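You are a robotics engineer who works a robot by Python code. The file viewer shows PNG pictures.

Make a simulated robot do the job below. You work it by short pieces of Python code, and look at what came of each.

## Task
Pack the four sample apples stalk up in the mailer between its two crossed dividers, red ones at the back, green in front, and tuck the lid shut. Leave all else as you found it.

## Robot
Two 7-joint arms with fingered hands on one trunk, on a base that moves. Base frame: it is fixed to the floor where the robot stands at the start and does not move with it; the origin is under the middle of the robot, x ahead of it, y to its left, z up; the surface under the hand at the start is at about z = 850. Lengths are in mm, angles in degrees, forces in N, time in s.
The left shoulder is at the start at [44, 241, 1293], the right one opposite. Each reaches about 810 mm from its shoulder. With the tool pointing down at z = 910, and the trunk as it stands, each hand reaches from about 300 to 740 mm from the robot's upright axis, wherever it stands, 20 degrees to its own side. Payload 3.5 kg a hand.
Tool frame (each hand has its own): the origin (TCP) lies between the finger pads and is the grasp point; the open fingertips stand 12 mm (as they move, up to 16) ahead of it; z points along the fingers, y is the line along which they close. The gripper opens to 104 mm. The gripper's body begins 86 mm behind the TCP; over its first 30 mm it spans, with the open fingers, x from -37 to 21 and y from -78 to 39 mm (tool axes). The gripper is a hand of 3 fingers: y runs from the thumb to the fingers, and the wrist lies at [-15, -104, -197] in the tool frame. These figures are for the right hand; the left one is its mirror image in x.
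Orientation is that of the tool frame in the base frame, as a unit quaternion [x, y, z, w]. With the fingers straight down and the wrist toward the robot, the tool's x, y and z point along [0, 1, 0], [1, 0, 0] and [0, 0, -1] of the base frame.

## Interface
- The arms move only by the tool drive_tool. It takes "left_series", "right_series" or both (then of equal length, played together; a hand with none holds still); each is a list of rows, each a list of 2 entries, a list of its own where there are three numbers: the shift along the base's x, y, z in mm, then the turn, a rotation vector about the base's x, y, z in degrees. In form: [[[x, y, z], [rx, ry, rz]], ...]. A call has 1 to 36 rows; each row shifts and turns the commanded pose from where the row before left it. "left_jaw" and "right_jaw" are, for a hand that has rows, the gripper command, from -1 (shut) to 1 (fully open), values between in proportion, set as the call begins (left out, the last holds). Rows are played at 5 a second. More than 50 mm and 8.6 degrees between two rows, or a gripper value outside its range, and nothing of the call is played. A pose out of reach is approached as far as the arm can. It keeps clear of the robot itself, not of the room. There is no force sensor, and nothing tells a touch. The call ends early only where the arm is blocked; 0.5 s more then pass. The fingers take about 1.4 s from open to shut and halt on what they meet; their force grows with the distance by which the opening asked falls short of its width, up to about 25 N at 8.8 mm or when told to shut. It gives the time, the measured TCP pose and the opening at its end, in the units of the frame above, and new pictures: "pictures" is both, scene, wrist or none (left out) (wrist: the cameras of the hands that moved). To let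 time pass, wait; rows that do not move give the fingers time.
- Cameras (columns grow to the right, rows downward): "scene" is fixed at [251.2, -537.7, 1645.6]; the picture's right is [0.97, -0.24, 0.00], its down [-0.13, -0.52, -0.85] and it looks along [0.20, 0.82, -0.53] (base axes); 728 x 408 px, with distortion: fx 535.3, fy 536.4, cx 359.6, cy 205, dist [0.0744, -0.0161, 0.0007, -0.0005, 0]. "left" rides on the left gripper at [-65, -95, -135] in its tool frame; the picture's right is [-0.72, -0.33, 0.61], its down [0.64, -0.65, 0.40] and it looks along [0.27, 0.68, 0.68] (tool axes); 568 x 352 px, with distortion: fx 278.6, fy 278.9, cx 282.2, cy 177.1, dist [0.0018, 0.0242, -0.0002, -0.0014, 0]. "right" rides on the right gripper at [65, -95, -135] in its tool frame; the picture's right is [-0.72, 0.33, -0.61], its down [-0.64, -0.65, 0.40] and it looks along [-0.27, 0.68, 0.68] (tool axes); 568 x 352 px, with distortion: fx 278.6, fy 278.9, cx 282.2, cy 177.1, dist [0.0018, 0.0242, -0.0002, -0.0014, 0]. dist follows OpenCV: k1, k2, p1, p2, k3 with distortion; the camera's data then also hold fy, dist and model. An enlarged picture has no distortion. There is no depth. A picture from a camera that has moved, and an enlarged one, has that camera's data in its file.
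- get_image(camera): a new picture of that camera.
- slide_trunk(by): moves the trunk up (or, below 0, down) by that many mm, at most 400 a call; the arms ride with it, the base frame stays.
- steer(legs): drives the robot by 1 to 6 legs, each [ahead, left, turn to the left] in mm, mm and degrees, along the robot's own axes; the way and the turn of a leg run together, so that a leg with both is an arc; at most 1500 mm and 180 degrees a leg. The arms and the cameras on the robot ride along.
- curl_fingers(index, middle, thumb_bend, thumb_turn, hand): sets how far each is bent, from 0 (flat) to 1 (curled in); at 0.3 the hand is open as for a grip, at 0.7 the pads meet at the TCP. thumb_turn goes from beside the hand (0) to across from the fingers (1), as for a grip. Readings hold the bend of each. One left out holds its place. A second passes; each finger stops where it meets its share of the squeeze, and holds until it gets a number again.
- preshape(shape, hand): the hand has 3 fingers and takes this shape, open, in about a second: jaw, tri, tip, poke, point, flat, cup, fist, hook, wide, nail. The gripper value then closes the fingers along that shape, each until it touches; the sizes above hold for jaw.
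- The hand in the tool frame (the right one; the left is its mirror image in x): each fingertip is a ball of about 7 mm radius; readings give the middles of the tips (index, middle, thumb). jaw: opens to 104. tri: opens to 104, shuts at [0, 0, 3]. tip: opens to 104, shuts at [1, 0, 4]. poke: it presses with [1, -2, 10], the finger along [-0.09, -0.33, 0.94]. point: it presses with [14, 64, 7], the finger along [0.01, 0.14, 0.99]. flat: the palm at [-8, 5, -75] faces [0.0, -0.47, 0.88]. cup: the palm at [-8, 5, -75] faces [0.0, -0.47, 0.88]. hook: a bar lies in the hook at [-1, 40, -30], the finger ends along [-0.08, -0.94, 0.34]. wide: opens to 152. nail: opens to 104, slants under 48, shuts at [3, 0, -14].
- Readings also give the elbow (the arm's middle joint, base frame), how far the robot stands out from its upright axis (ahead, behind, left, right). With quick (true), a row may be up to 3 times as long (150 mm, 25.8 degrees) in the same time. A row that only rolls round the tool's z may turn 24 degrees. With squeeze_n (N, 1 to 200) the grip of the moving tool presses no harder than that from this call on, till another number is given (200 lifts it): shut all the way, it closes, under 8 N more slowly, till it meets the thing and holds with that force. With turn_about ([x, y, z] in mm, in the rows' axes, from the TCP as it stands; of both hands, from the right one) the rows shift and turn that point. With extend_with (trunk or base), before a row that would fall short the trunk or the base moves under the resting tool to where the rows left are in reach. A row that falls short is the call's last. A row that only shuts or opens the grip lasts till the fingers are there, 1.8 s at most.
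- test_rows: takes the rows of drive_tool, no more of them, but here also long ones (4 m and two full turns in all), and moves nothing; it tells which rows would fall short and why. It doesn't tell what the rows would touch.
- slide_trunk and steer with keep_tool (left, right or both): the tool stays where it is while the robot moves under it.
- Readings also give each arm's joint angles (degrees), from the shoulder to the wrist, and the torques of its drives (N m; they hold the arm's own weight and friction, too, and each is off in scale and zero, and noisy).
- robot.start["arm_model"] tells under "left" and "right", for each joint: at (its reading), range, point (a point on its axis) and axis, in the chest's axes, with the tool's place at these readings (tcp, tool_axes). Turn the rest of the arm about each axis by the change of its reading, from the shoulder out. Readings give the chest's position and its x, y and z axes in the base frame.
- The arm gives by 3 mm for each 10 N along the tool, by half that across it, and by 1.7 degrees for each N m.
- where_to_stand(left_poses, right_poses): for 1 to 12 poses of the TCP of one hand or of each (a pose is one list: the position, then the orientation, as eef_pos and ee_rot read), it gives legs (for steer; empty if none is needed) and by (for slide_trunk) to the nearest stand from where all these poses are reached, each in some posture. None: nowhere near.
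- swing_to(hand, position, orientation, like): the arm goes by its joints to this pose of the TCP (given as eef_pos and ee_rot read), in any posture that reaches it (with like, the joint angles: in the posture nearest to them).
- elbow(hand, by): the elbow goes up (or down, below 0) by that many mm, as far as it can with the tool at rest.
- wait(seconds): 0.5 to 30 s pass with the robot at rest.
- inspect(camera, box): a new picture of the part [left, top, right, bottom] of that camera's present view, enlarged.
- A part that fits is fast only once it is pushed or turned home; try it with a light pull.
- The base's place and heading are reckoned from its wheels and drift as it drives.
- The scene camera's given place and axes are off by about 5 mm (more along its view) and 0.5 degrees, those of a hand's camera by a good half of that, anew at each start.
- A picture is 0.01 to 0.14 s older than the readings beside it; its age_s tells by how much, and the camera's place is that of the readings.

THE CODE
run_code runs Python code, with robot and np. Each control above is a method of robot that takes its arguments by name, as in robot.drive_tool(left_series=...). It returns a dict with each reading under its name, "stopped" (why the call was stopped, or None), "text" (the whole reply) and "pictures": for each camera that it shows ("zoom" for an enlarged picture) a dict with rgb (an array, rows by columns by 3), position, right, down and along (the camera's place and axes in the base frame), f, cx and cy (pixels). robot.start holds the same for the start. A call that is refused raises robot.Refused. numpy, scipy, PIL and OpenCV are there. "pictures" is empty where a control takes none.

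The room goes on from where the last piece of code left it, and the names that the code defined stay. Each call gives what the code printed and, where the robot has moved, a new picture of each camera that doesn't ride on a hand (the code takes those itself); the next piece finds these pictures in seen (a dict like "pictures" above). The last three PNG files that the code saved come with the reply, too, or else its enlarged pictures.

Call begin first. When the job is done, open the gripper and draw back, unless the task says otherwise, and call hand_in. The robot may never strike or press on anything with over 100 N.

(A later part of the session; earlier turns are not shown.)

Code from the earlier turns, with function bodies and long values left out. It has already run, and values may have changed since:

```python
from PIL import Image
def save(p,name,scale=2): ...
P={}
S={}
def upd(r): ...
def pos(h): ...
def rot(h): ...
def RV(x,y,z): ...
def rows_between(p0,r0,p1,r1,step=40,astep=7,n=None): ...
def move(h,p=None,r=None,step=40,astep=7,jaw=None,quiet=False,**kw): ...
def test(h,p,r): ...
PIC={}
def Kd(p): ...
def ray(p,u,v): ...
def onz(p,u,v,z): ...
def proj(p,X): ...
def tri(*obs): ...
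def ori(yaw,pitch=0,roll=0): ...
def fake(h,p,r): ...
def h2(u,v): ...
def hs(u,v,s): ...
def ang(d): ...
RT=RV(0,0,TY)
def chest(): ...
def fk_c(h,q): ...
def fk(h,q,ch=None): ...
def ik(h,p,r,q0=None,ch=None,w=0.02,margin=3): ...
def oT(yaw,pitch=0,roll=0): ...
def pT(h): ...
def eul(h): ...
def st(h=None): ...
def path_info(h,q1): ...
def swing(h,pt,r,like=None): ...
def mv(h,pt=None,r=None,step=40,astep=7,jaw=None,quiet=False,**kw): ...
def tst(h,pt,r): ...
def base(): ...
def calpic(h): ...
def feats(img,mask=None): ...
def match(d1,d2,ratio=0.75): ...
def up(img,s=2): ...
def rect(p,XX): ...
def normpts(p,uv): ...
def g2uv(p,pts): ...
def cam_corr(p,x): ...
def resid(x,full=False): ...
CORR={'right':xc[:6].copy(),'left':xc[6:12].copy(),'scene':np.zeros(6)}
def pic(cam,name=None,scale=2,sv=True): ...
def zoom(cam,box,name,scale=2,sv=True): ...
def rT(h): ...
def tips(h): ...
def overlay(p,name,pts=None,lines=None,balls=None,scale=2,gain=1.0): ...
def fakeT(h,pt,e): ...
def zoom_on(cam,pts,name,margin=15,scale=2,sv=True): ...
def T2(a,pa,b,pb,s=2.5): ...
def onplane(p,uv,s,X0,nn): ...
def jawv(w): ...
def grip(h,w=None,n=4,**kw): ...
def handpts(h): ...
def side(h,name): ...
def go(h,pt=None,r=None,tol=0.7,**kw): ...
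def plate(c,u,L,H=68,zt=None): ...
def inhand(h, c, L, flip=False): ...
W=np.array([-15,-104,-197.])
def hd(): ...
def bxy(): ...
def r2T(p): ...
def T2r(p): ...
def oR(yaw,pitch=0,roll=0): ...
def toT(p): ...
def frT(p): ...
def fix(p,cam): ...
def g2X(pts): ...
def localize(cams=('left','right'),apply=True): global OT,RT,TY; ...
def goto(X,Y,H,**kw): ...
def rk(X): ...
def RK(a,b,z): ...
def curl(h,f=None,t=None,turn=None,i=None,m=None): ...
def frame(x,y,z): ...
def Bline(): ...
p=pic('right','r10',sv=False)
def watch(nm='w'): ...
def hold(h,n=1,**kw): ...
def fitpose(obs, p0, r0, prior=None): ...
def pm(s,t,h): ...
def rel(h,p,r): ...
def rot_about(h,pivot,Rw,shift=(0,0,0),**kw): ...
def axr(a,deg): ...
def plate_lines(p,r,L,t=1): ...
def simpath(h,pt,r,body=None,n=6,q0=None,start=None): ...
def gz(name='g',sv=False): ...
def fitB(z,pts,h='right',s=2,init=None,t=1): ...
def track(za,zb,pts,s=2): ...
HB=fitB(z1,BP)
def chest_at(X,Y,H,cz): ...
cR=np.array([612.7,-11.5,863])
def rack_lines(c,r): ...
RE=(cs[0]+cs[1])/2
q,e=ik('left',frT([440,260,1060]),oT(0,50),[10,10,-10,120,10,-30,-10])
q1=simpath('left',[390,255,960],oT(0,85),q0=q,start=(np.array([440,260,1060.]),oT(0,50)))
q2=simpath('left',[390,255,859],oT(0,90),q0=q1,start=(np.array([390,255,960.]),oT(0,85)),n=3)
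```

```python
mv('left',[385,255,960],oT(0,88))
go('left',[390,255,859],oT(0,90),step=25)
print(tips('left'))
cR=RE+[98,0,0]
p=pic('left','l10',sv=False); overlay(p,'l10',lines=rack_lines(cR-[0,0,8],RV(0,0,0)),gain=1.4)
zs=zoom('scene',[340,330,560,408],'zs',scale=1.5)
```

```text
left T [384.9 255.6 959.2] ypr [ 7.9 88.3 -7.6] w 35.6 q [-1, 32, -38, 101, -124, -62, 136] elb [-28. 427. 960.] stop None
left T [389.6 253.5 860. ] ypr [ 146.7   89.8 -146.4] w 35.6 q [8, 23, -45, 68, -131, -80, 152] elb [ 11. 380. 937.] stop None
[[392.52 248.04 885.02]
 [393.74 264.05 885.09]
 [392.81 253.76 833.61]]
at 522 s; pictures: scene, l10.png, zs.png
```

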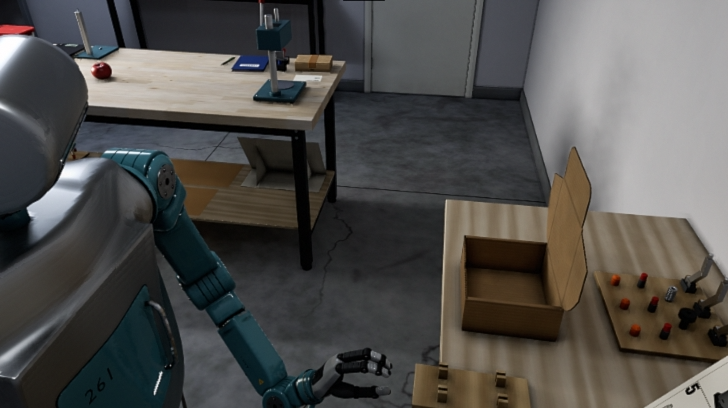

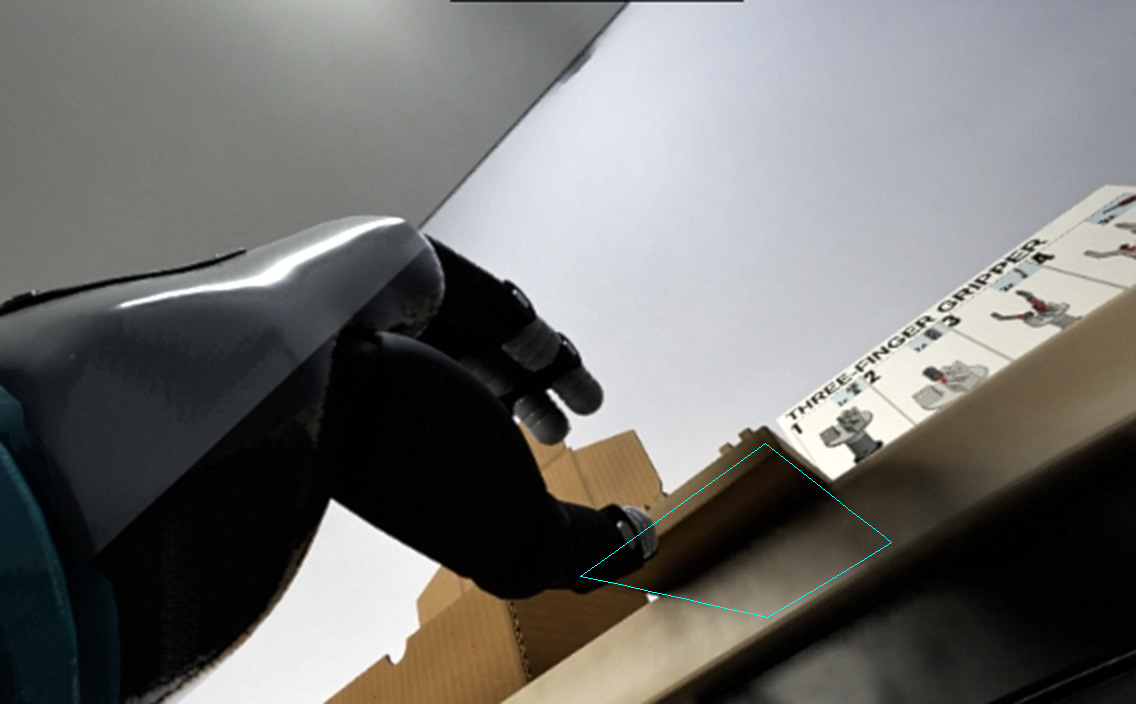

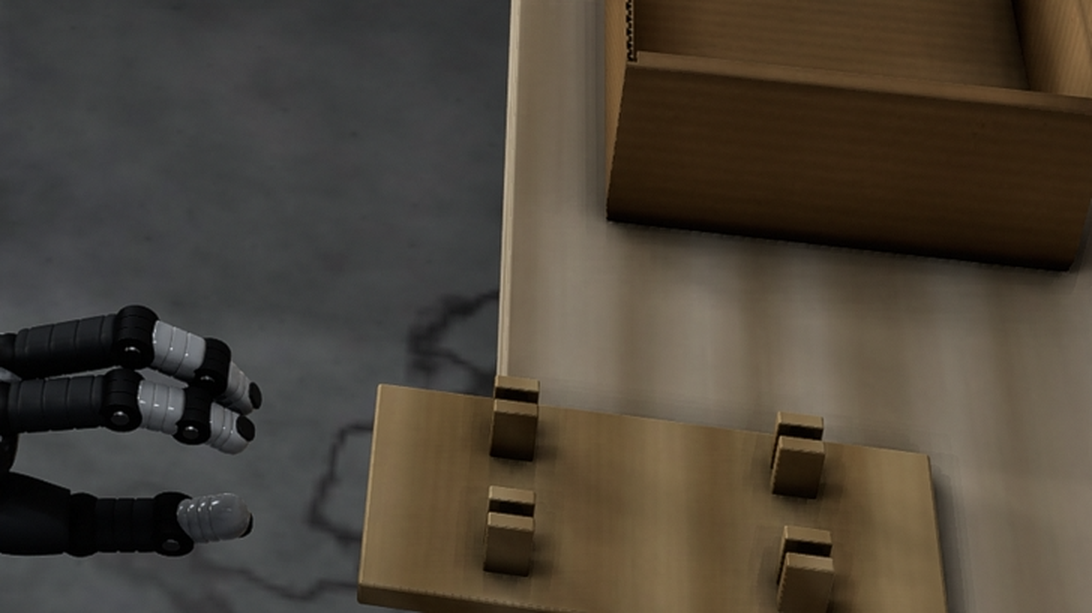

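```python
go('left',[465.5,253,860.5],oT(0,90),step=15)
grip('left',None,n=6,squeeze_n=14); print(tips('left'))
far=np.array([635,255,855.])
rot_about('left',far,axr([0,1,0],12),astep=3); print(S['left_fingertips'])
p=pic('left','l10'); zs=zoom('scene',[340,290,560,408],'zs',scale=1.5)
```

```text
left T [466.2 253.  859.9] ypr [-51.8  89.5  51.9] w 35.6 q [20, 17, -44, 54, -132, -76, 158] elb [ 74. 351. 940.] stop None
left w 5.6 [[-5.4, 6.0, 2.8], [10.2, 6.0, 3.6], [-0.1, -15.9, 2.5]] [0.71, 0.7, 0.64, 1.0] None
[[470.03 247.83 865.54]
 [470.8  263.43 865.66]
 [469.57 253.3  843.68]]
left T [471.4 252.8 897.2] ypr [-0.5 77.7  1. ] w 5.7 q [11, 25, -38, 84, -119, -52, 140] elb [ 31. 393. 943.] stop None
[[-4.7, 5.9, 2.7], [10.2, 6.0, 3.6], [-0.1, -15.9, 2.5]]
at 529 s; pictures: scene, l10.png, zs.png
```

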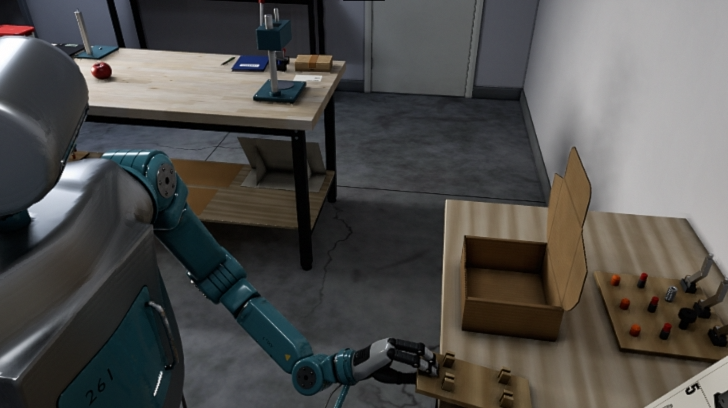

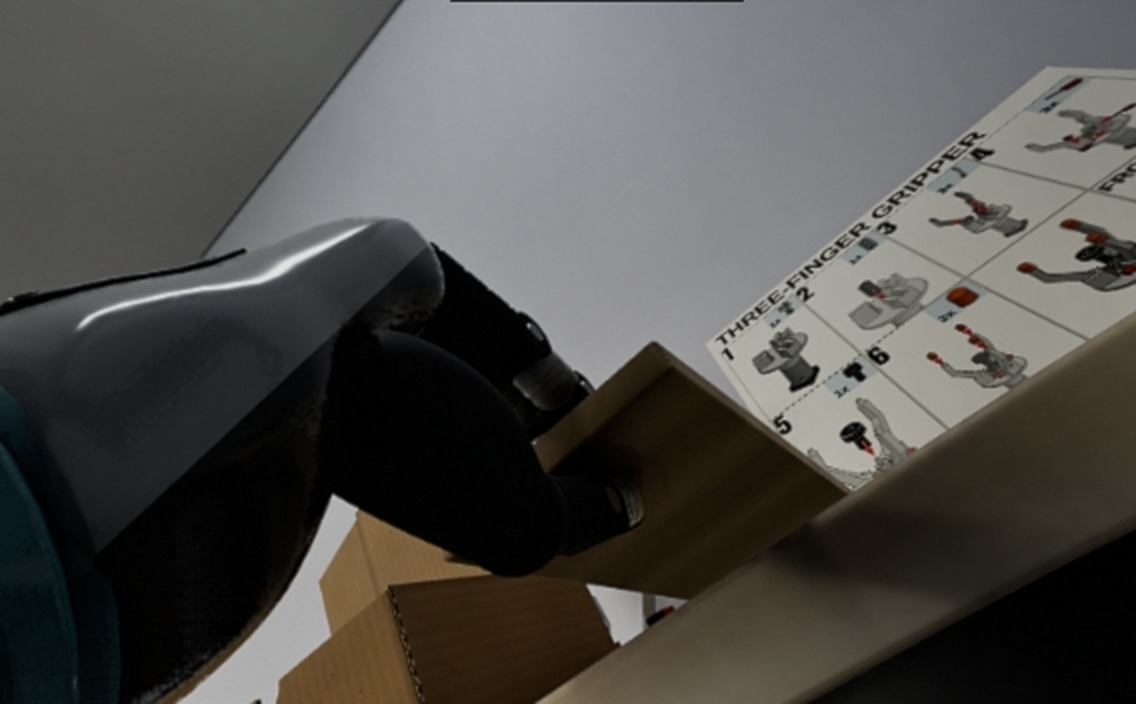

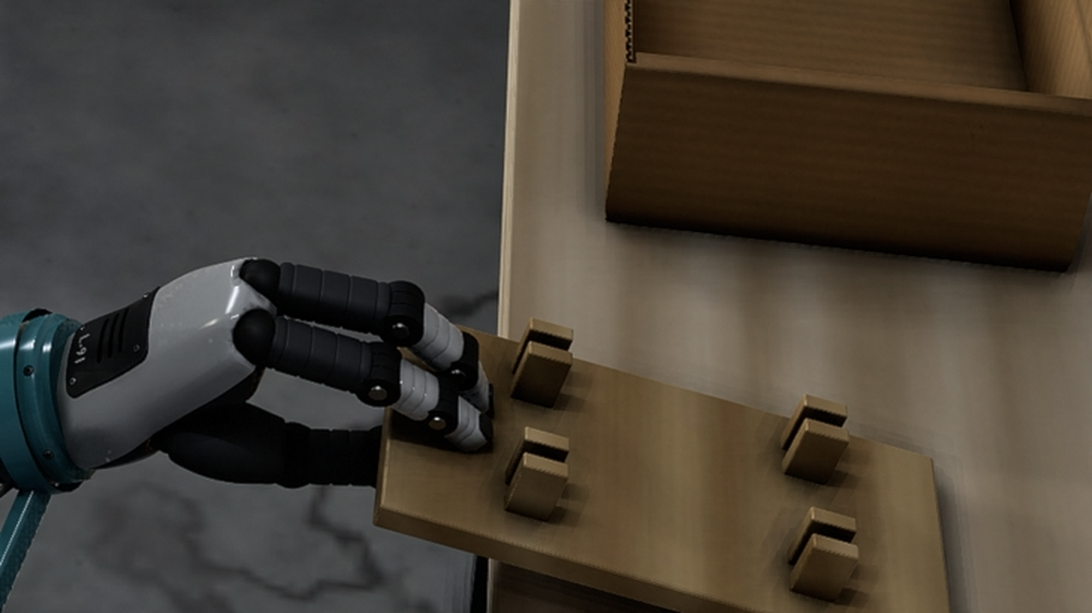

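```python
def path_rows(h,wps,step=45,astep=8):
    p0,r0=pos(h),rot(h); rows=[]
    for pt,r in wps:
        p=frT(np.array(pt,float)); rows+=rows_between(p0,r0,p,r,step,astep); p0,r0=p,r
    return rows
def follow(h,wps,step=45,astep=8,test=False,**kw):
    rows=path_rows(h,wps,step,astep)
    if test: print(robot.test_rows(**{h+'_series':rows[:36]})['text']); return
    for i in range(0,len(rows),36):
        res=upd(robot.drive_tool(**{h+'_series':rows[i:i+36]},**kw))
        bad=[l for l in res['text'].split('\n') if 'reach' in l]
        if bad or res['stopped']: print('!!',bad,res['stopped']); break
    st(h); return res
def arc(h,pivot,axis,deg,n):
    pivot=np.array(pivot,float); p0,r0=pT(h),rT(h)
    return [(pivot+axr(axis,deg*k/n).apply(p0-pivot),RT*axr(axis,deg*k/n)*r0) for k in range(1,n+1)]
w=arc('left',far,[0,1,0],73,20); follow('left',w,test=True)
follow('left',w); print(S['left_fingertips'])
p=pic('left','l10'); zs=zoom('scene',[400,230,620,408],'zs',scale=1.5)
```

```text
every row is in reach
left fingertips at the last pose, as now bent (base frame): [[677.0, -24.0, 1021.0], [683.0, -10.0, 1020.0], [659.0, -11.0, 1019.0]]
left T [ 627.2  253.9 1024.9] ypr [-0.3  4.9 -0.1] w 5.1 q [70, 18, -35, 64, 28, -76, 22] elb [ 260.  355. 1116.] stop None
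[[-5.8, 5.2, 4.1], [8.7, 4.5, 4.4], [-0.1, -15.9, 2.5]]
at 533 s; pictures: scene, l10.png, zs.png
```

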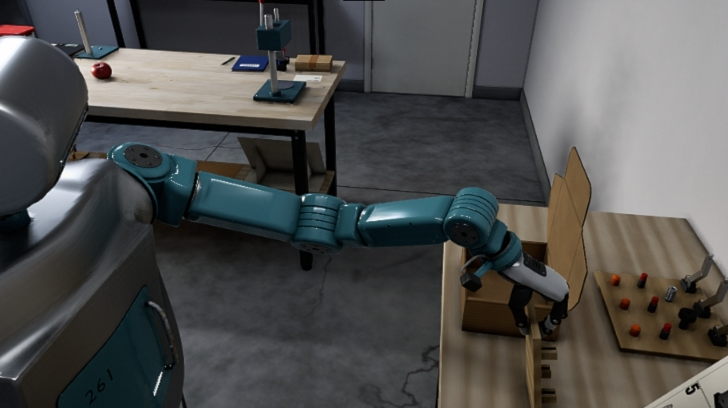

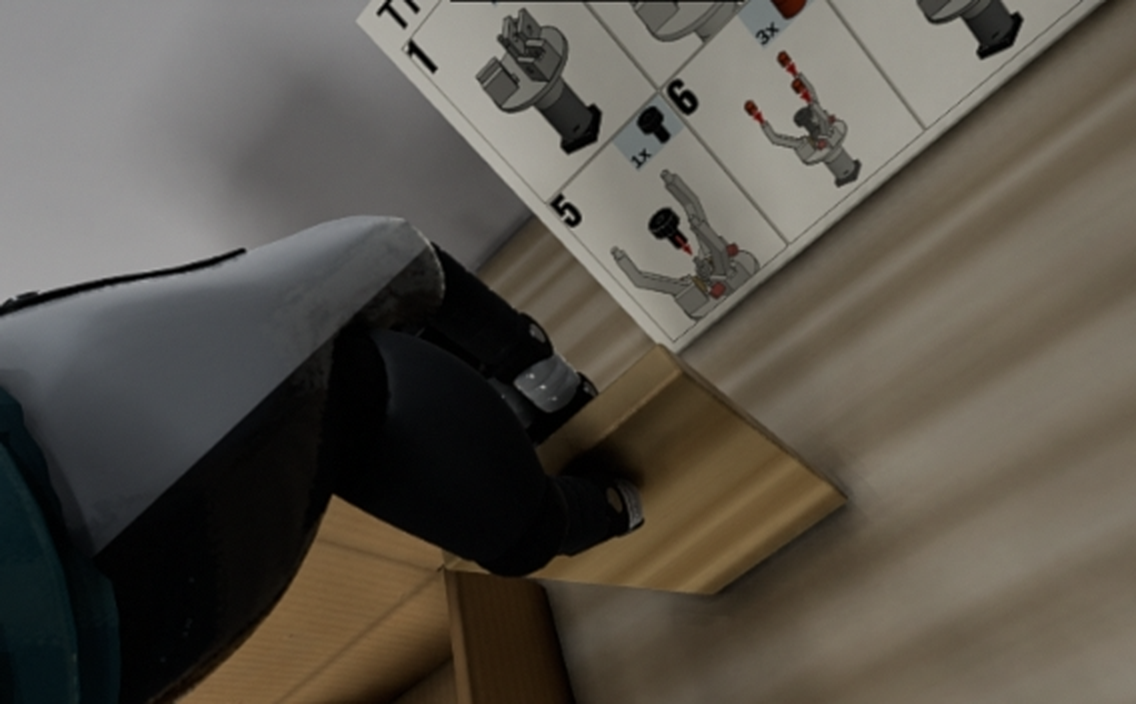

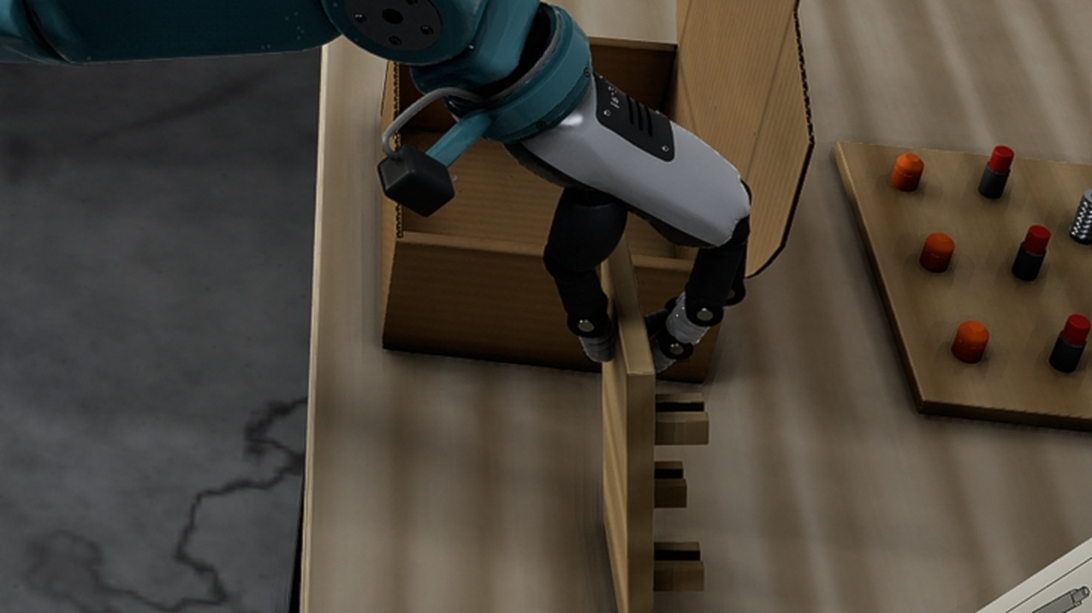

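```python
mv('left',pT('left')+[-5,0,9],oT(0,0),step=5,astep=2)
def gzl(name='gl',sv=False): return zoom('left',[200,140,460,330],name,sv=sv)
z0=gzl('gl0'); print(S['left_fingertips'])
upd(robot.wait(seconds=30)); z1=gzl('gl1'); print(S['left_fingertips'])
upd(robot.wait(seconds=30)); z2=gzl('gl2',True); print(S['left_fingertips'])
Image.fromarray(np.vstack([np.hstack([z0['rgb'],z1['rgb']]),np.hstack([np.clip(128+3*(z1['rgb'].astype(int)-z0['rgb']),0,255).astype(np.uint8),np.clip(128+3*(z2['rgb'].astype(int)-z1['rgb']),0,255).astype(np.uint8)])])).save('diff.png')
```

```text
left T [ 622.4  252.6 1031.5] ypr [-0.1 -0.1 -0.1] w 4.9 q [74, 16, -35, 59, 30, -80, 20] elb [ 269.  345. 1133.] stop None
[[-6.1, 4.8, 3.7], [8.7, 4.5, 4.4], [-1.3, -15.3, 3.6]]
[[-6.3, 6.1, 4.4], [9.7, 4.8, 3.5], [-0.3, -16.4, 2.8]]
[[-6.2, 6.5, 3.9], [10.8, 5.2, 4.2], [0.9, -14.9, 3.5]]
at 594 s; pictures: scene, gl2.png, diff.png
```

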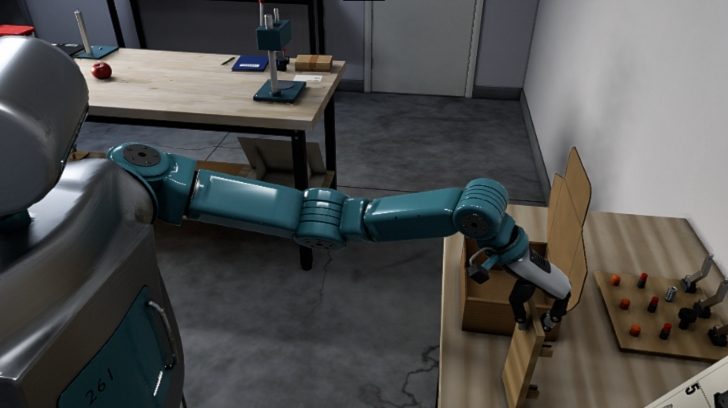

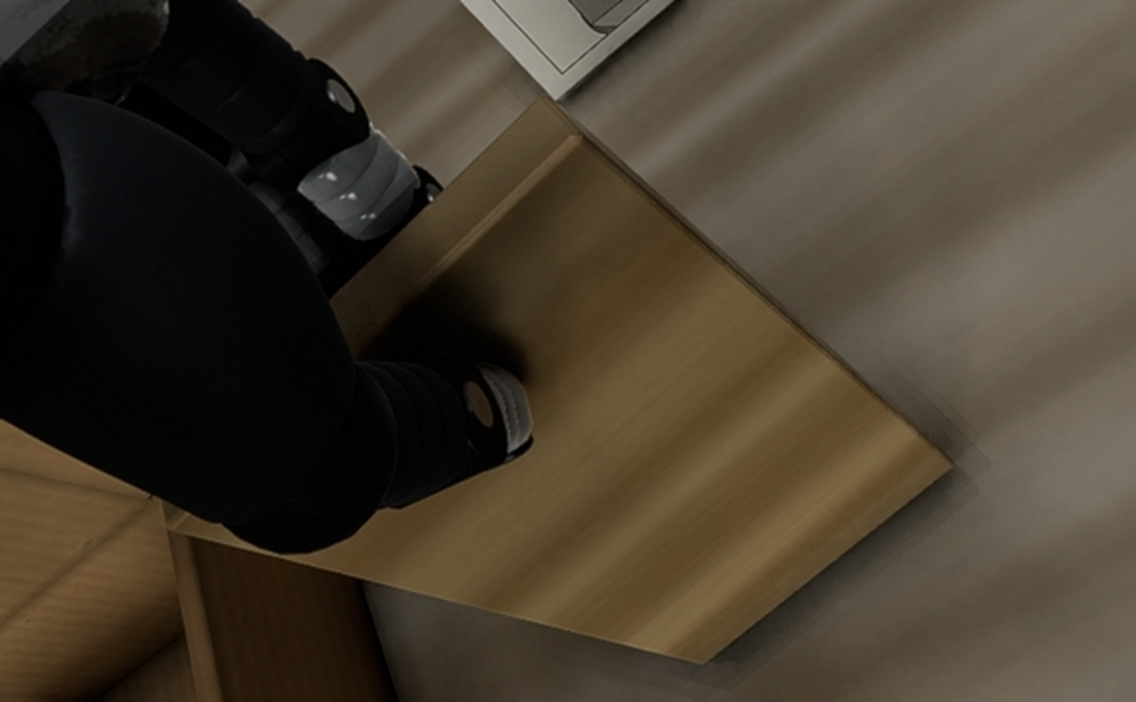

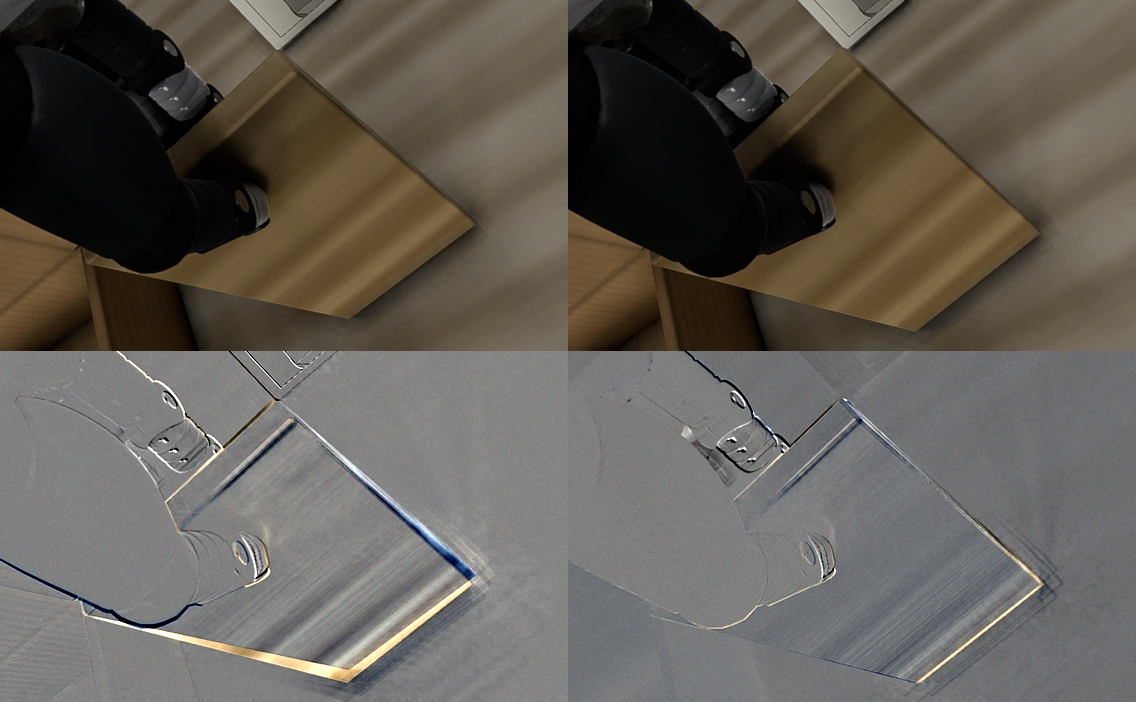

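```python
def rm(s,t,w): return np.array([s*98.,t*4.,w*43.5])
def fitR(z,pts,s=2):
    names=dict(a=rm(-1,-1,1),a2=rm(-1,1,1),b=rm(1,-1,1),c=rm(1,-1,-1),d=rm(-1,-1,-1))
    h='left'; p,r=fitpose([(z,names[k],uv,s) for k,uv in pts.items()],pT(h)+rT(h).apply(HR_[0]),rT(h)*HR_[1])
    H=rel(h,p,r); print('rack in hand: centre',H[0],'long',H[1].apply([1,0,0]),'width',H[1].apply([0,0,1]),'tip',H[0]+H[1].apply([98,0,0])); return H
HR_=(np.array([2,-5,72.]),frame([0,0,1],[0,1,0],[-1,0,0]))
RP=dict(a=(581,135),a2=(542,96),b=(952,466),c=(704,663),d=(166,527))
HR_=fitR(z2,RP)
def old(p,cam):
    p=dict(p); o,M=cam_corr(p,CORR[cam]); R_=RV(0,0,22.8); p['position']=R_.apply(o); p['right'],p['down'],p['along']=R_.apply(M.T); return p
L0=old(P['left'],'left'); L4=old(PIC['l4'],'left'); L8=PIC['l8']
print('shelf corner',tri((L0,*hs(643,475,2)),(L8,*hs(406,84,2))))
print('leg foot',onz(L0,*hs(690,518,2),0),onz(L8,*hs(478,181,2),0))
for zz in (150,200,250,300): print(zz,onz(L0,*hs(643,475,2),zz),onz(L0,*hs(1136,355,2),zz),onz(L4,*hs(790,400,2),zz),onz(PIC['l10'],0,0,0)[:0])
p=pic('right','r10')
```

```text
fit rms 1.56 max 3.0
rack in hand: centre [-0.07 -7.3  73.97] long [ 0.01 -0.05  1.  ] width [-0.99  0.12  0.02] tip [  1.31 -11.91 171.85]
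shelf corner (array([555.6 , 847.38, 210.65]), [5.7, 5.7])
leg foot [514.06 862.13   0.  ] [526.5  887.27   0.  ]
150 [580.61 888.03 150.  ] [579.    96.59 150.  ] [574.33  70.7  150.  ] []
200 [561.15 859.86 200.  ] [559.62 107.03 200.  ] [555.31  88.76 200.  ] []
250 [541.7  831.68 250.  ] [540.25 117.48 250.  ] [536.29 106.83 250.  ] []
300 [522.24 803.5  300.  ] [520.87 127.92 300.  ] [517.27 124.89 300.  ] []
at 594 s; pictures: r10.png
```

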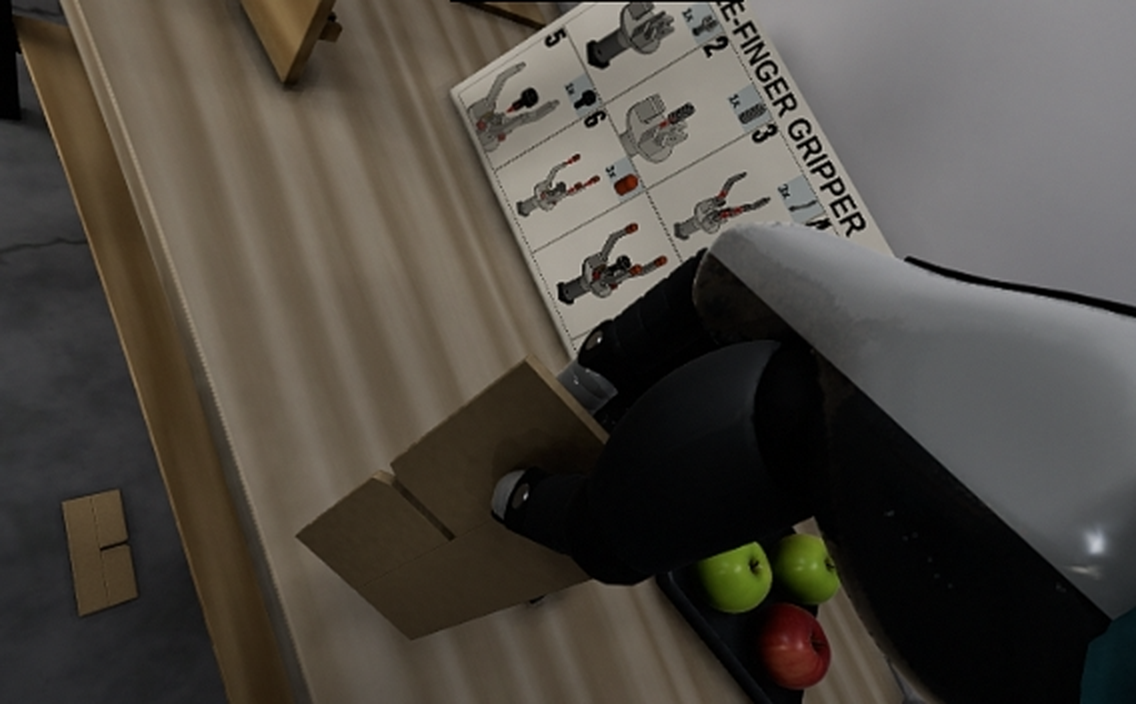

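```python
mv('left',pT('left')+[0,0,30],step=10)
mv('left',[500,255,1070],step=20)
goto(-190,20,0)
mv('left',r2T([500,240,1000]),oR(-30,0),step=20,astep=4)
mv('left',r2T([470,240,820]),oR(-30,0),step=20,astep=4)
mv('right',r2T([470,-200,820]),oR(45,0),step=20,astep=4)
print(S['left_fingertips'],S['right_fingertips'])
Image.fromarray(np.hstack([gzl()['rgb'],gz()['rgb']])).save('tools.png')
```

```text
left T [ 623.2  252.6 1063.3] ypr [-0.1 -0.1 -0.1] w 5.1 q [77, 15, -34, 59, 30, -83, 19] elb [ 273.  345. 1148.] stop None
left T [ 501.2  256.7 1067. ] ypr [ 0.   0.  -0.2] w 5.1 q [62, 28, -30, 101, 34, -103, 33] elb [ 227.  409. 1091.] stop None
base T [-192.2    15.68] 0.03651365531498385 out [622.0, 240.0, 443.0, 485.0] chest z 1226.1
left T [306.7 256.6 999.5] ypr [-29.8   0.    0.1] w 5.1 q [42, 42, -21, 115, 55, -88, 8] elb [  25.  455. 1050.] stop None
left T [277.8 256.6 819.8] ypr [-30.4  -0.   -0.1] w 5.1 q [19, 41, -25, 107, 43, -61, 0] elb [-55. 447. 999.] stop None
right T [ 276.1 -184.4  818.8] ypr [44.9 -0.   0. ] w 1.9 q [32, 46, -44, 104, 55, -54, -7] elb [ -18. -427. 1032.] stop None
[[-4.5, 7.0, 4.3], [11.4, 4.7, 4.1], [0.2, -15.6, 3.3]] [[5.8, 6.2, 3.9], [-11.0, 4.3, 4.3], [1.1, -8.6, 1.9]]
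at 607 s; pictures: scene, tools.png
```

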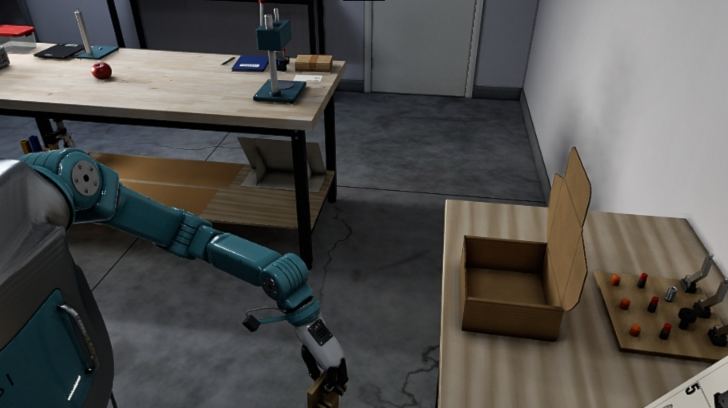

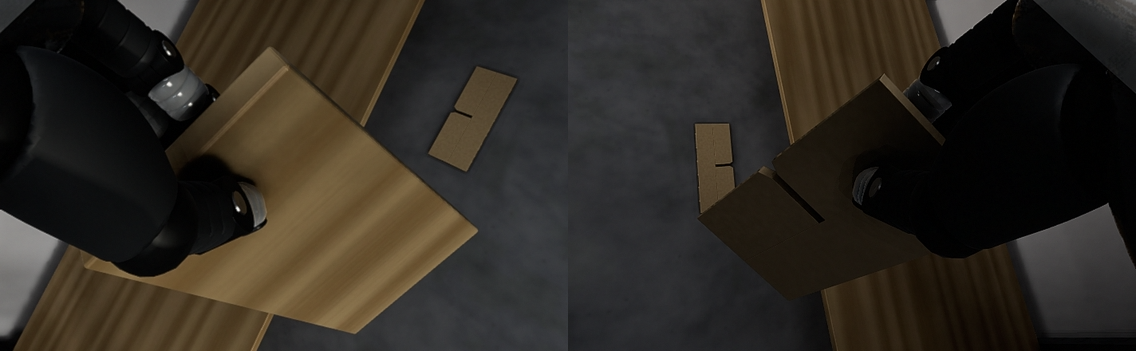

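```python
for by in (-160,-165):
    r=upd(robot.slide_trunk(by=by)); base(); print(r['stopped'],S['trunk travel left (down, up)'])
st()
mv('right',r2T([330,-270,260]),oR(60,0),step=25,astep=4)
mv('left',r2T([380,230,300]),oR(-20,0),step=25,astep=4)
base(); print(S['left_fingertips'],S['right_fingertips'])
pic('left','l10'); pic('right','r10')
```

```text
base T [-190.06   17.79] -0.16348634468501544 out [519.0, 240.0, 535.0, 540.0] chest z 1066.5
None [-159.0, 595.0]
base T [-190.06   17.79] -0.16348634468501544 out [518.0, 240.0, 559.0, 560.0] chest z 906.6
None [0.0, 754.0]
left T [278.9 256.6 500.1] ypr [-30.4  -0.   -0.1] w 4.9 q [14, 55, -18, 132, 33, -55, 16] elb [-21. 498. 713.] stop None
right T [ 275.9 -186.1  501.1] ypr [44.9  0.2 -0.1] w 1.9 q [27, 57, -32, 130, 41, -53, 6] elb [  14. -466.  717.] stop None
right T [ 138.8 -252.4  260.4] ypr [59.9 -0.1  0.2] w 1.9 q [42, 56, -90, 84, 62, 7, -30] elb [  39. -456.  711.] stop None
left T [190.6 247.3 298.9] ypr [-20.1  -0.   -0.1] w 4.9 q [-2, 30, -22, 101, 4, -26, 16] elb [-111.  400.  652.] stop None
base T [-189.96   17.83] -0.16348634468501544 out [430.0, 240.0, 457.0, 536.0] chest z 906.6
[[-4.7, 6.1, 3.6], [10.4, 4.4, 3.8], [0.2, -15.6, 3.3]] [[5.8, 6.2, 3.9], [-10.7, 4.1, 4.2], [1.1, -8.6, 1.9]]
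at 617 s; pictures: scene, l10.png, r10.png
```

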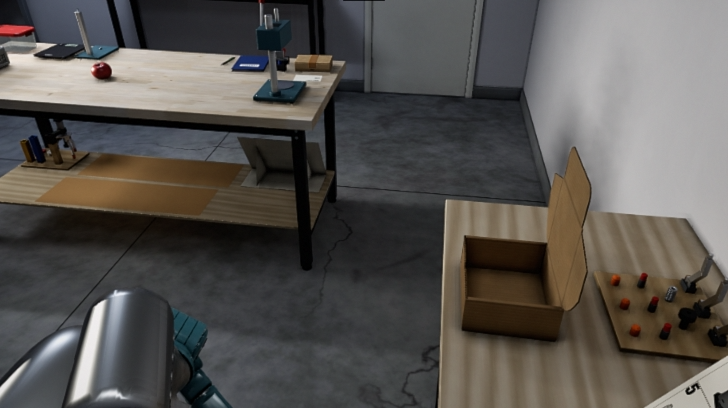

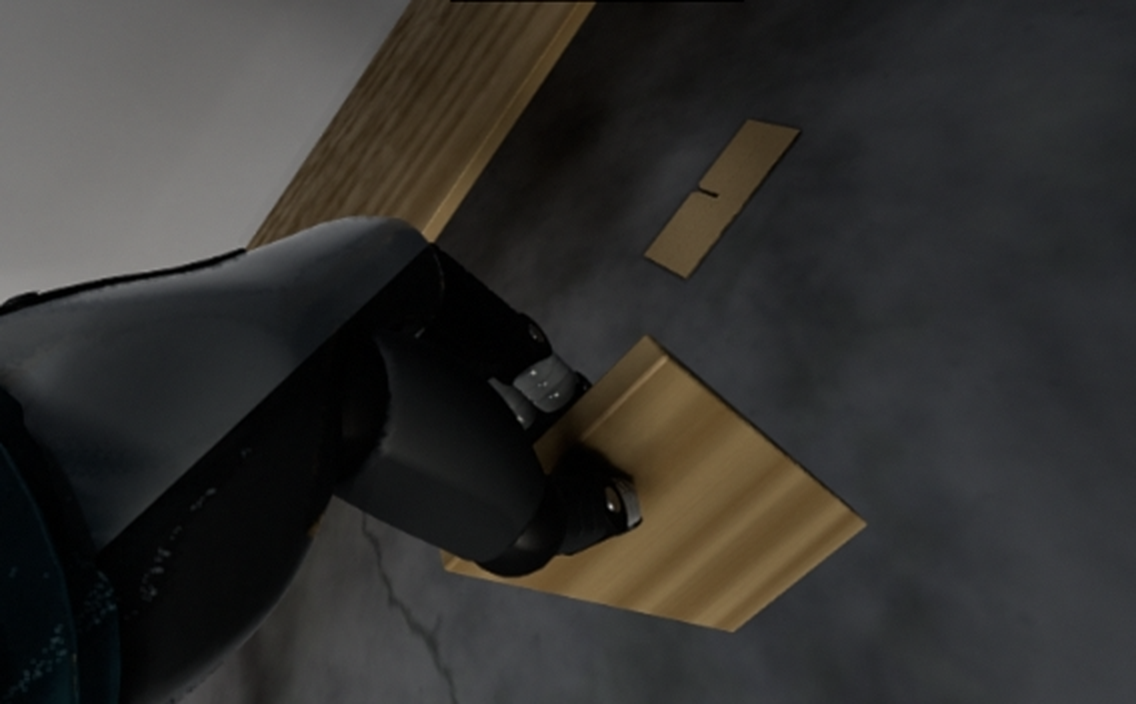

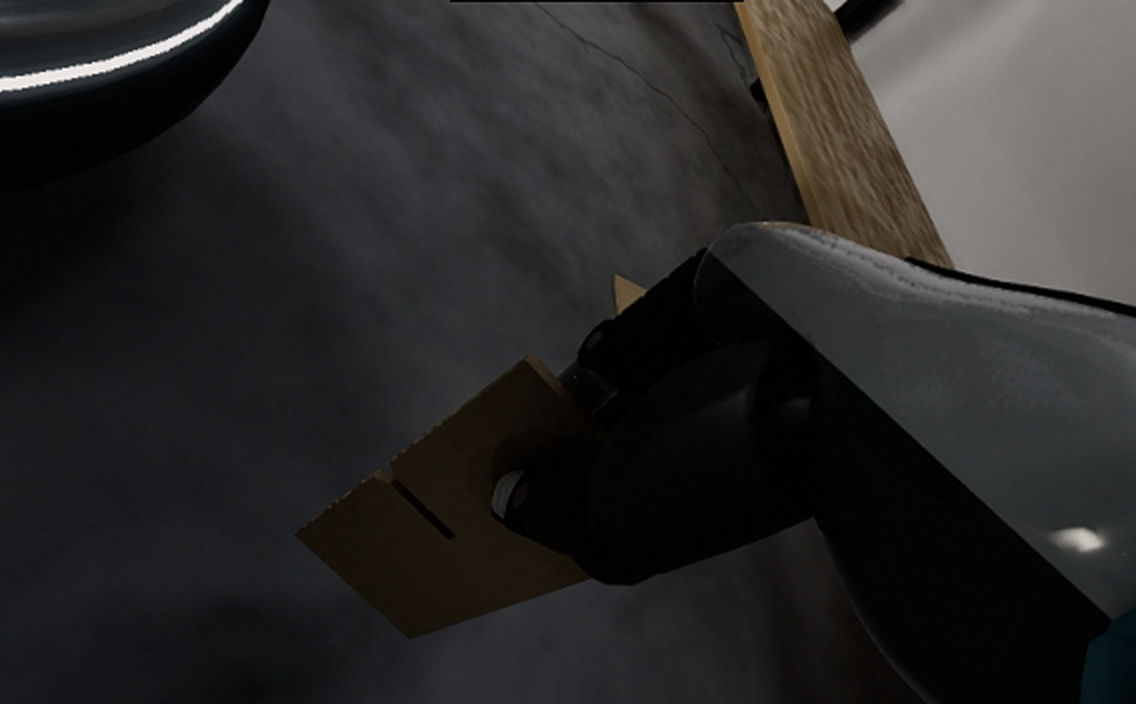

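```python
def toolpose(h,tip,ydir,tilt=0,roll=0):
    # plate's y axis along ydir (deg, T); tilt>0 swings the tip toward +ydir
    H=HB if h=='right' else HR_; L=81 if h=='right' else 98
    y=RV(0,0,ydir).apply([1,0,0]); x=np.array([0,0,-1.]); zz=np.cross(x,y)
    Rp=axr(y,roll)*axr(zz,tilt)*frame(x,y,zz)
    Rt=Rp*H[1].inv(); return np.array(tip,float)-Rt.apply(H[0]+H[1].apply([L,0,0])),RT*Rt
def tipnow(h):
    H=HB if h=='right' else HR_; L=81 if h=='right' else 98; w=34 if h=='right' else 43.5
    c_=pT(h)+rT(h).apply(H[0]); r_=rT(h)*H[1]; return c_+r_.apply([[L,0,0],[L,0,w],[L,0,-w]]),r_
def wristdist(h,pt,r):
    Wv=W*[1 if h=='right' else -1,1,1]; return np.linalg.norm(pt+(RT.inv()*r).apply(Wv)-toT(fk(h,S[h+'_joint angles'])[2][1]))
for tilt in (0,3,6,9):
    pt,r=toolpose('right',r2T([262,-177,0]),hd()+78+180,tilt); print(tilt,T2r(pt),wristdist('right',pt,r),ik('right',frT(pt),r,[20,15,-20,30,60,-20,-30]))
pt,r=toolpose('left',r2T([301,7,0]),hd()+78+180,0); print(T2r(pt),wristdist('left',pt,r),ik('left',frT(pt),r,[20,0,-20,30,60,-20,-30]))
pt,r=toolpose('right',r2T([258,-200,15]),hd()+258,6); tst('right',pt,r)
pt,r=toolpose('left',r2T([305,30,15]),hd()+258,0); tst('left',pt,r)
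```

```text
0 [ 258.94 -173.52  131.04] 589.2631877936417 (array([  30.46,    5.73,   -3.11,   11.56,   83.85,  -48.39, -160.91]), np.float64(5.504956681483393))
3 [ 260.36 -166.82  130.71] 582.7543122730335 (array([  28.45,    4.99,   -6.91,   16.8 ,   82.28,  -44.74, -154.43]), np.float64(0.21555070901625933))
6 [ 261.78 -160.14  130.03] 577.5815309133114 (array([  24.19,    5.89,  -15.04,   27.39,   80.26,  -40.21, -142.3 ]), np.float64(0.06902102535001585))
9 [ 263.19 -153.5   128.99] 573.7953164152256 (array([  23.03,    6.52,  -21.68,   32.06,   77.61,  -35.77, -132.77]), np.float64(0.05345467109592676))
[300.83   3.04 172.22] 574.775218373521 (array([  33.83,   -4.37,  -38.88,   30.83,   63.27,  -42.57, -119.65]), np.float64(0.035968625990747786))
every row is in reach
right fingertips at the last pose, as now bent (base frame): [[-10.0, -175.0, 139.0], [5.0, -184.0, 139.0], [-12.0, -191.0, 141.0]]
every row is in reach
left fingertips at the last pose, as now bent (base frame): [[110.0, -10.0, 186.0], [122.0, -20.0, 185.0], [128.0, 3.0, 186.0]]
at 617 s; pictures: scene
```

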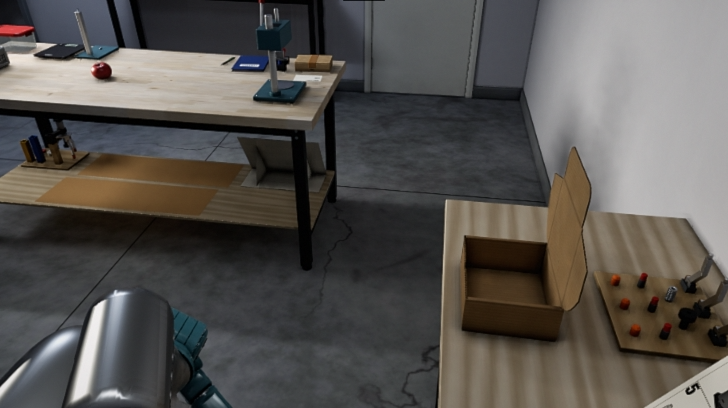

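```python
res=[]
for a in (70,74,78,82,86,90,95):
    d=RV(0,0,a).apply([1,0,0]); nrm=np.array([d[1],-d[0],0])
    for x in range(240,330,8):
        for y in range(-140,-40,8):
            cA=np.array([x,y,0.]); pts=np.array([cA+s*d-w*nrm for s,w in [(-95,34),(-45,34),(0,34),(45,34),(91,44),(100,44)]])
            if np.linalg.norm(pts[:,:2],axis=1).min()<256: continue
            p1,r1=toolpose('right',r2T(cA-88*d),hd()+a+180,4); p2,r2=toolpose('left',r2T(cA+90*d),hd()+a+180,-2)
            res.append((max(wristdist('right',p1,r1),wristdist('left',p2,r2)),a,x,y,wristdist('right',p1,r1),wristdist('left',p2,r2)))
res.sort(); print(np.array(res[:12]))
```

```text
[[578.37  74.   280.   -76.   578.37 576.71]
 [578.81  74.   280.   -84.   578.68 578.81]
 [579.12  74.   288.   -60.   579.12 575.32]
 [579.14  74.   288.   -52.   579.14 573.55]
 [579.21  74.   288.   -68.   579.21 577.2 ]
 [579.41  74.   288.   -76.   579.41 579.18]
 [579.63  70.   296.   -44.   578.69 579.63]
 [580.14  78.   280.   -76.   580.14 571.91]
 [580.27  74.   296.   -60.   580.27 577.9 ]
 [580.29  74.   296.   -52.   580.29 576.14]
 [580.36  74.   296.   -68.   580.36 579.77]
 [580.42  74.   296.   -44.   580.42 574.48]]
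at 617 s; pictures: none, as the robot has not moved
```

```python
zl=zoom('left',[300,40,420,150],'zA',scale=2)
mv('left',r2T([270,260,260]),oR(-60,0),step=25,astep=4); mv('right',r2T([260,-270,230]),oR(70,0),step=25,astep=4); base()
```

```text
left T [ 80.3 276.4 261.7] ypr [-60.    0.1   0.2] w 4.8 q [14, 54, -61, 89, 12, 2, 5] elb [-38. 486. 701.] stop None
right T [  71.1 -254.3  229.9] ypr [69.7 -0.   0. ] w 1.9 q [42, 52, -101, 76, 52, 16, -27] elb [  37. -443.  694.] stop None
base T [-189.96   17.83] -0.16348634468501544 out [354.0, 240.0, 544.0, 525.0] chest z 906.6
at 621 s; pictures: scene, zA.png
```

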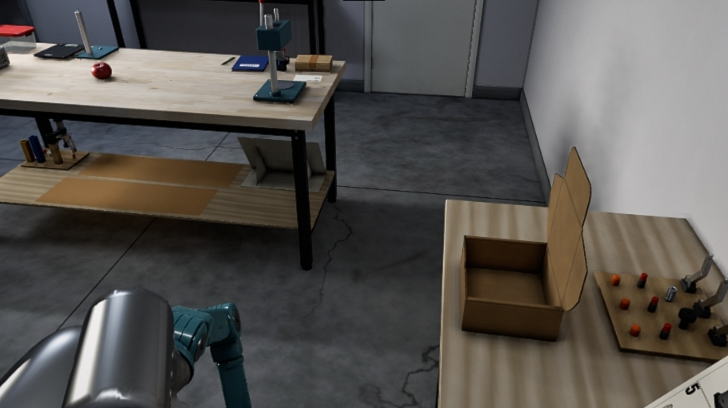

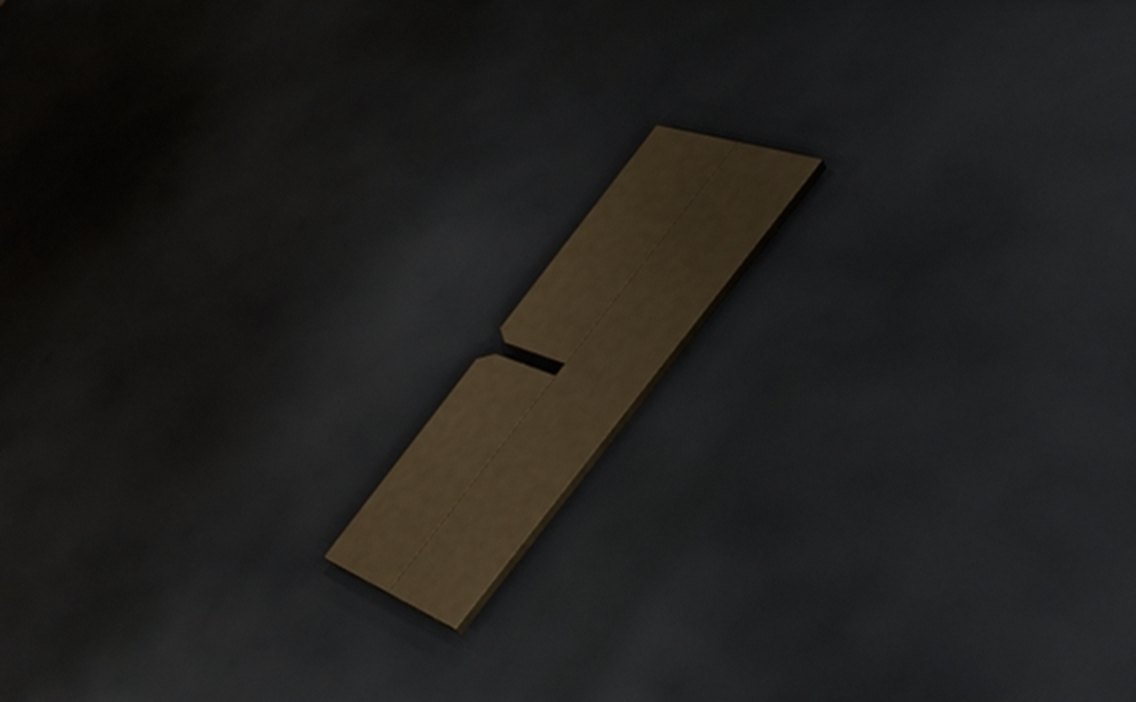

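```python
def locA(z,uvs,s=2,zz=3.8):
    X=np.array([onz(z,*hs(*uv,s),zz) for uv in uvs]); print(X); return X
X=locA(zl,[(657,125),(823,159),(457,629),(324,557)])
cA=X.mean(0); dA=(X[2]+X[3]-X[0]-X[1])/2; print(cA,np.linalg.norm(dA),ang(dA))
for (bx,by,bh) in [(60,-40,-12),(70,-50,-15)]:
    ch=chest_at(bx,by,bh,906.6)
    for tilt in (10,14):
        pt,r=toolpose('left',[545,2,1],-4,tilt); q,e=ik('left',frT(pt),r,[20,0,-20,40,20,-20,0],ch); print(bx,tilt,pt,q,e,toT(fk('left',q,ch)[2][[3,5]]))
```

```text
[[517.05 -89.86   3.8 ]
 [448.18 -84.97   3.8 ]
 [461.52  96.66   3.8 ]
 [530.83  91.69   3.8 ]]
[489.39   3.38   3.8 ] 182.09555896266139 85.73012633630707
60 10 [519.05   4.48 171.28] [ 22.93  -8.95  -1.89  32.54  19.76  23.99 -23.89] 0.013732545469374828 [[288.09 108.45 598.01]
 [379.12  45.14 341.03]]
60 14 [507.27   5.3  169.05] [ 27.74  -8.04  -9.22  17.73  22.66  38.04 -19.12] 0.07728693818506172 [[312.51 104.44 598.94]
 [355.88  46.78 328.52]]
70 10 [519.05   4.48 171.28] [ 18.02  -7.4    0.19  38.6   18.45  22.81 -21.12] 0.009738609165507561 [[283.   101.79 597.71]
 [379.12  45.14 341.02]]
70 14 [507.27   5.3  169.05] [ 20.63  -6.05  -5.99  28.26  21.64  34.79 -18.55] 0.022524687430168177 [[297.02 102.19 596.41]
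 [355.87  46.77 328.46]]
at 621 s; pictures: none, as the robot has not moved
```

```python
mv('right',r2T([265,-220,160]),oR(70,0),step=20)
mv('left',r2T([340,220,225]),oR(5,8),step=20,astep=4); base()
r=upd(robot.elbow(hand='right',by=-100)); st('right'); base(); print(S['right_fingertips'],S['left_fingertips'])
```

```text
right T [  73.2 -202.6  159. ] ypr [70.2 -0.4 -0. ] w 1.9 q [41, 32, -106, 50, 49, 22, -17] elb [  49. -361.  629.] stop None
left T [150.6 238.9 223.8] ypr [4.8 8.1 0.2] w 4.9 q [8, 27, -49, 76, 111, 40, -65] elb [-85. 374. 630.] stop None
base T [-189.96   17.83] -0.16348634468501544 out [382.0, 240.0, 438.0, 444.0] chest z 906.7
right T [  73.2 -202.1  159.3] ypr [70.2 -0.4 -0. ] w 1.9 q [14, 24, -36, 51, -70, 27, 50] elb [ -49. -332.  616.] stop None
base T [-189.96   17.83] -0.16348634468501544 out [382.0, 240.0, 438.0, 418.0] chest z 907.2
[[5.8, 6.2, 3.9], [-10.7, 4.1, 4.2], [1.1, -8.6, 1.9]] [[-4.7, 6.1, 3.6], [10.6, 5.0, 3.7], [0.2, -15.6, 3.3]]
at 630 s; pictures: scene
```

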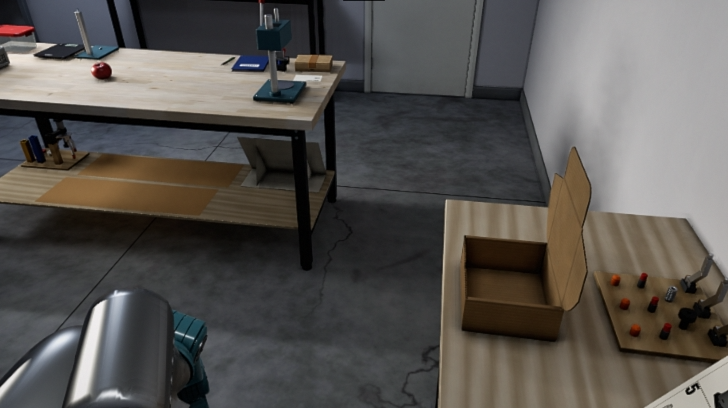

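```python
goto(-190,-45,-15); goto(62,-50,-15); st()
print(S['right_fingertips'],S['left_fingertips'])
p=pic('left','l10',sv=False); overlay(p,'l10',lines=[np.r_[X,X[:1]],[[556,-200,210],[556,300,210]]],gain=1.5)
p=pic('right','r10',sv=False); overlay(p,'r10',lines=[np.r_[X,X[:1]],[[556,-100,210],[556,600,210]]],gain=1.5)
```

```text
base T [-189.3   -48.11] -15.063486344685018 out [382.0, 240.0, 438.0, 418.0] chest z 907.1
base T [ 61.7  -45.59] -15.063486344685018 out [382.0, 240.0, 438.0, 418.0] chest z 906.4
left T [448.6  80.6 224.6] ypr [-10.1   8.2  -0.1] w 4.4 q [8, 28, -49, 76, 110, 39, -65] elb [258. 273. 632.] stop None
right T [ 260.6 -326.3  159.3] ypr [55.4 -0.3 -0.2] w 1.9 q [14, 24, -36, 51, -70, 27, 50] elb [ 110. -418.  617.] stop None
[[5.8, 6.2, 3.9], [-11.0, 2.7, 4.5], [1.1, -8.6, 1.9]] [[-4.7, 6.1, 3.6], [12.2, 3.9, 4.6], [0.5, -16.3, 3.5]]
at 634 s; pictures: scene, l10.png, r10.png
```

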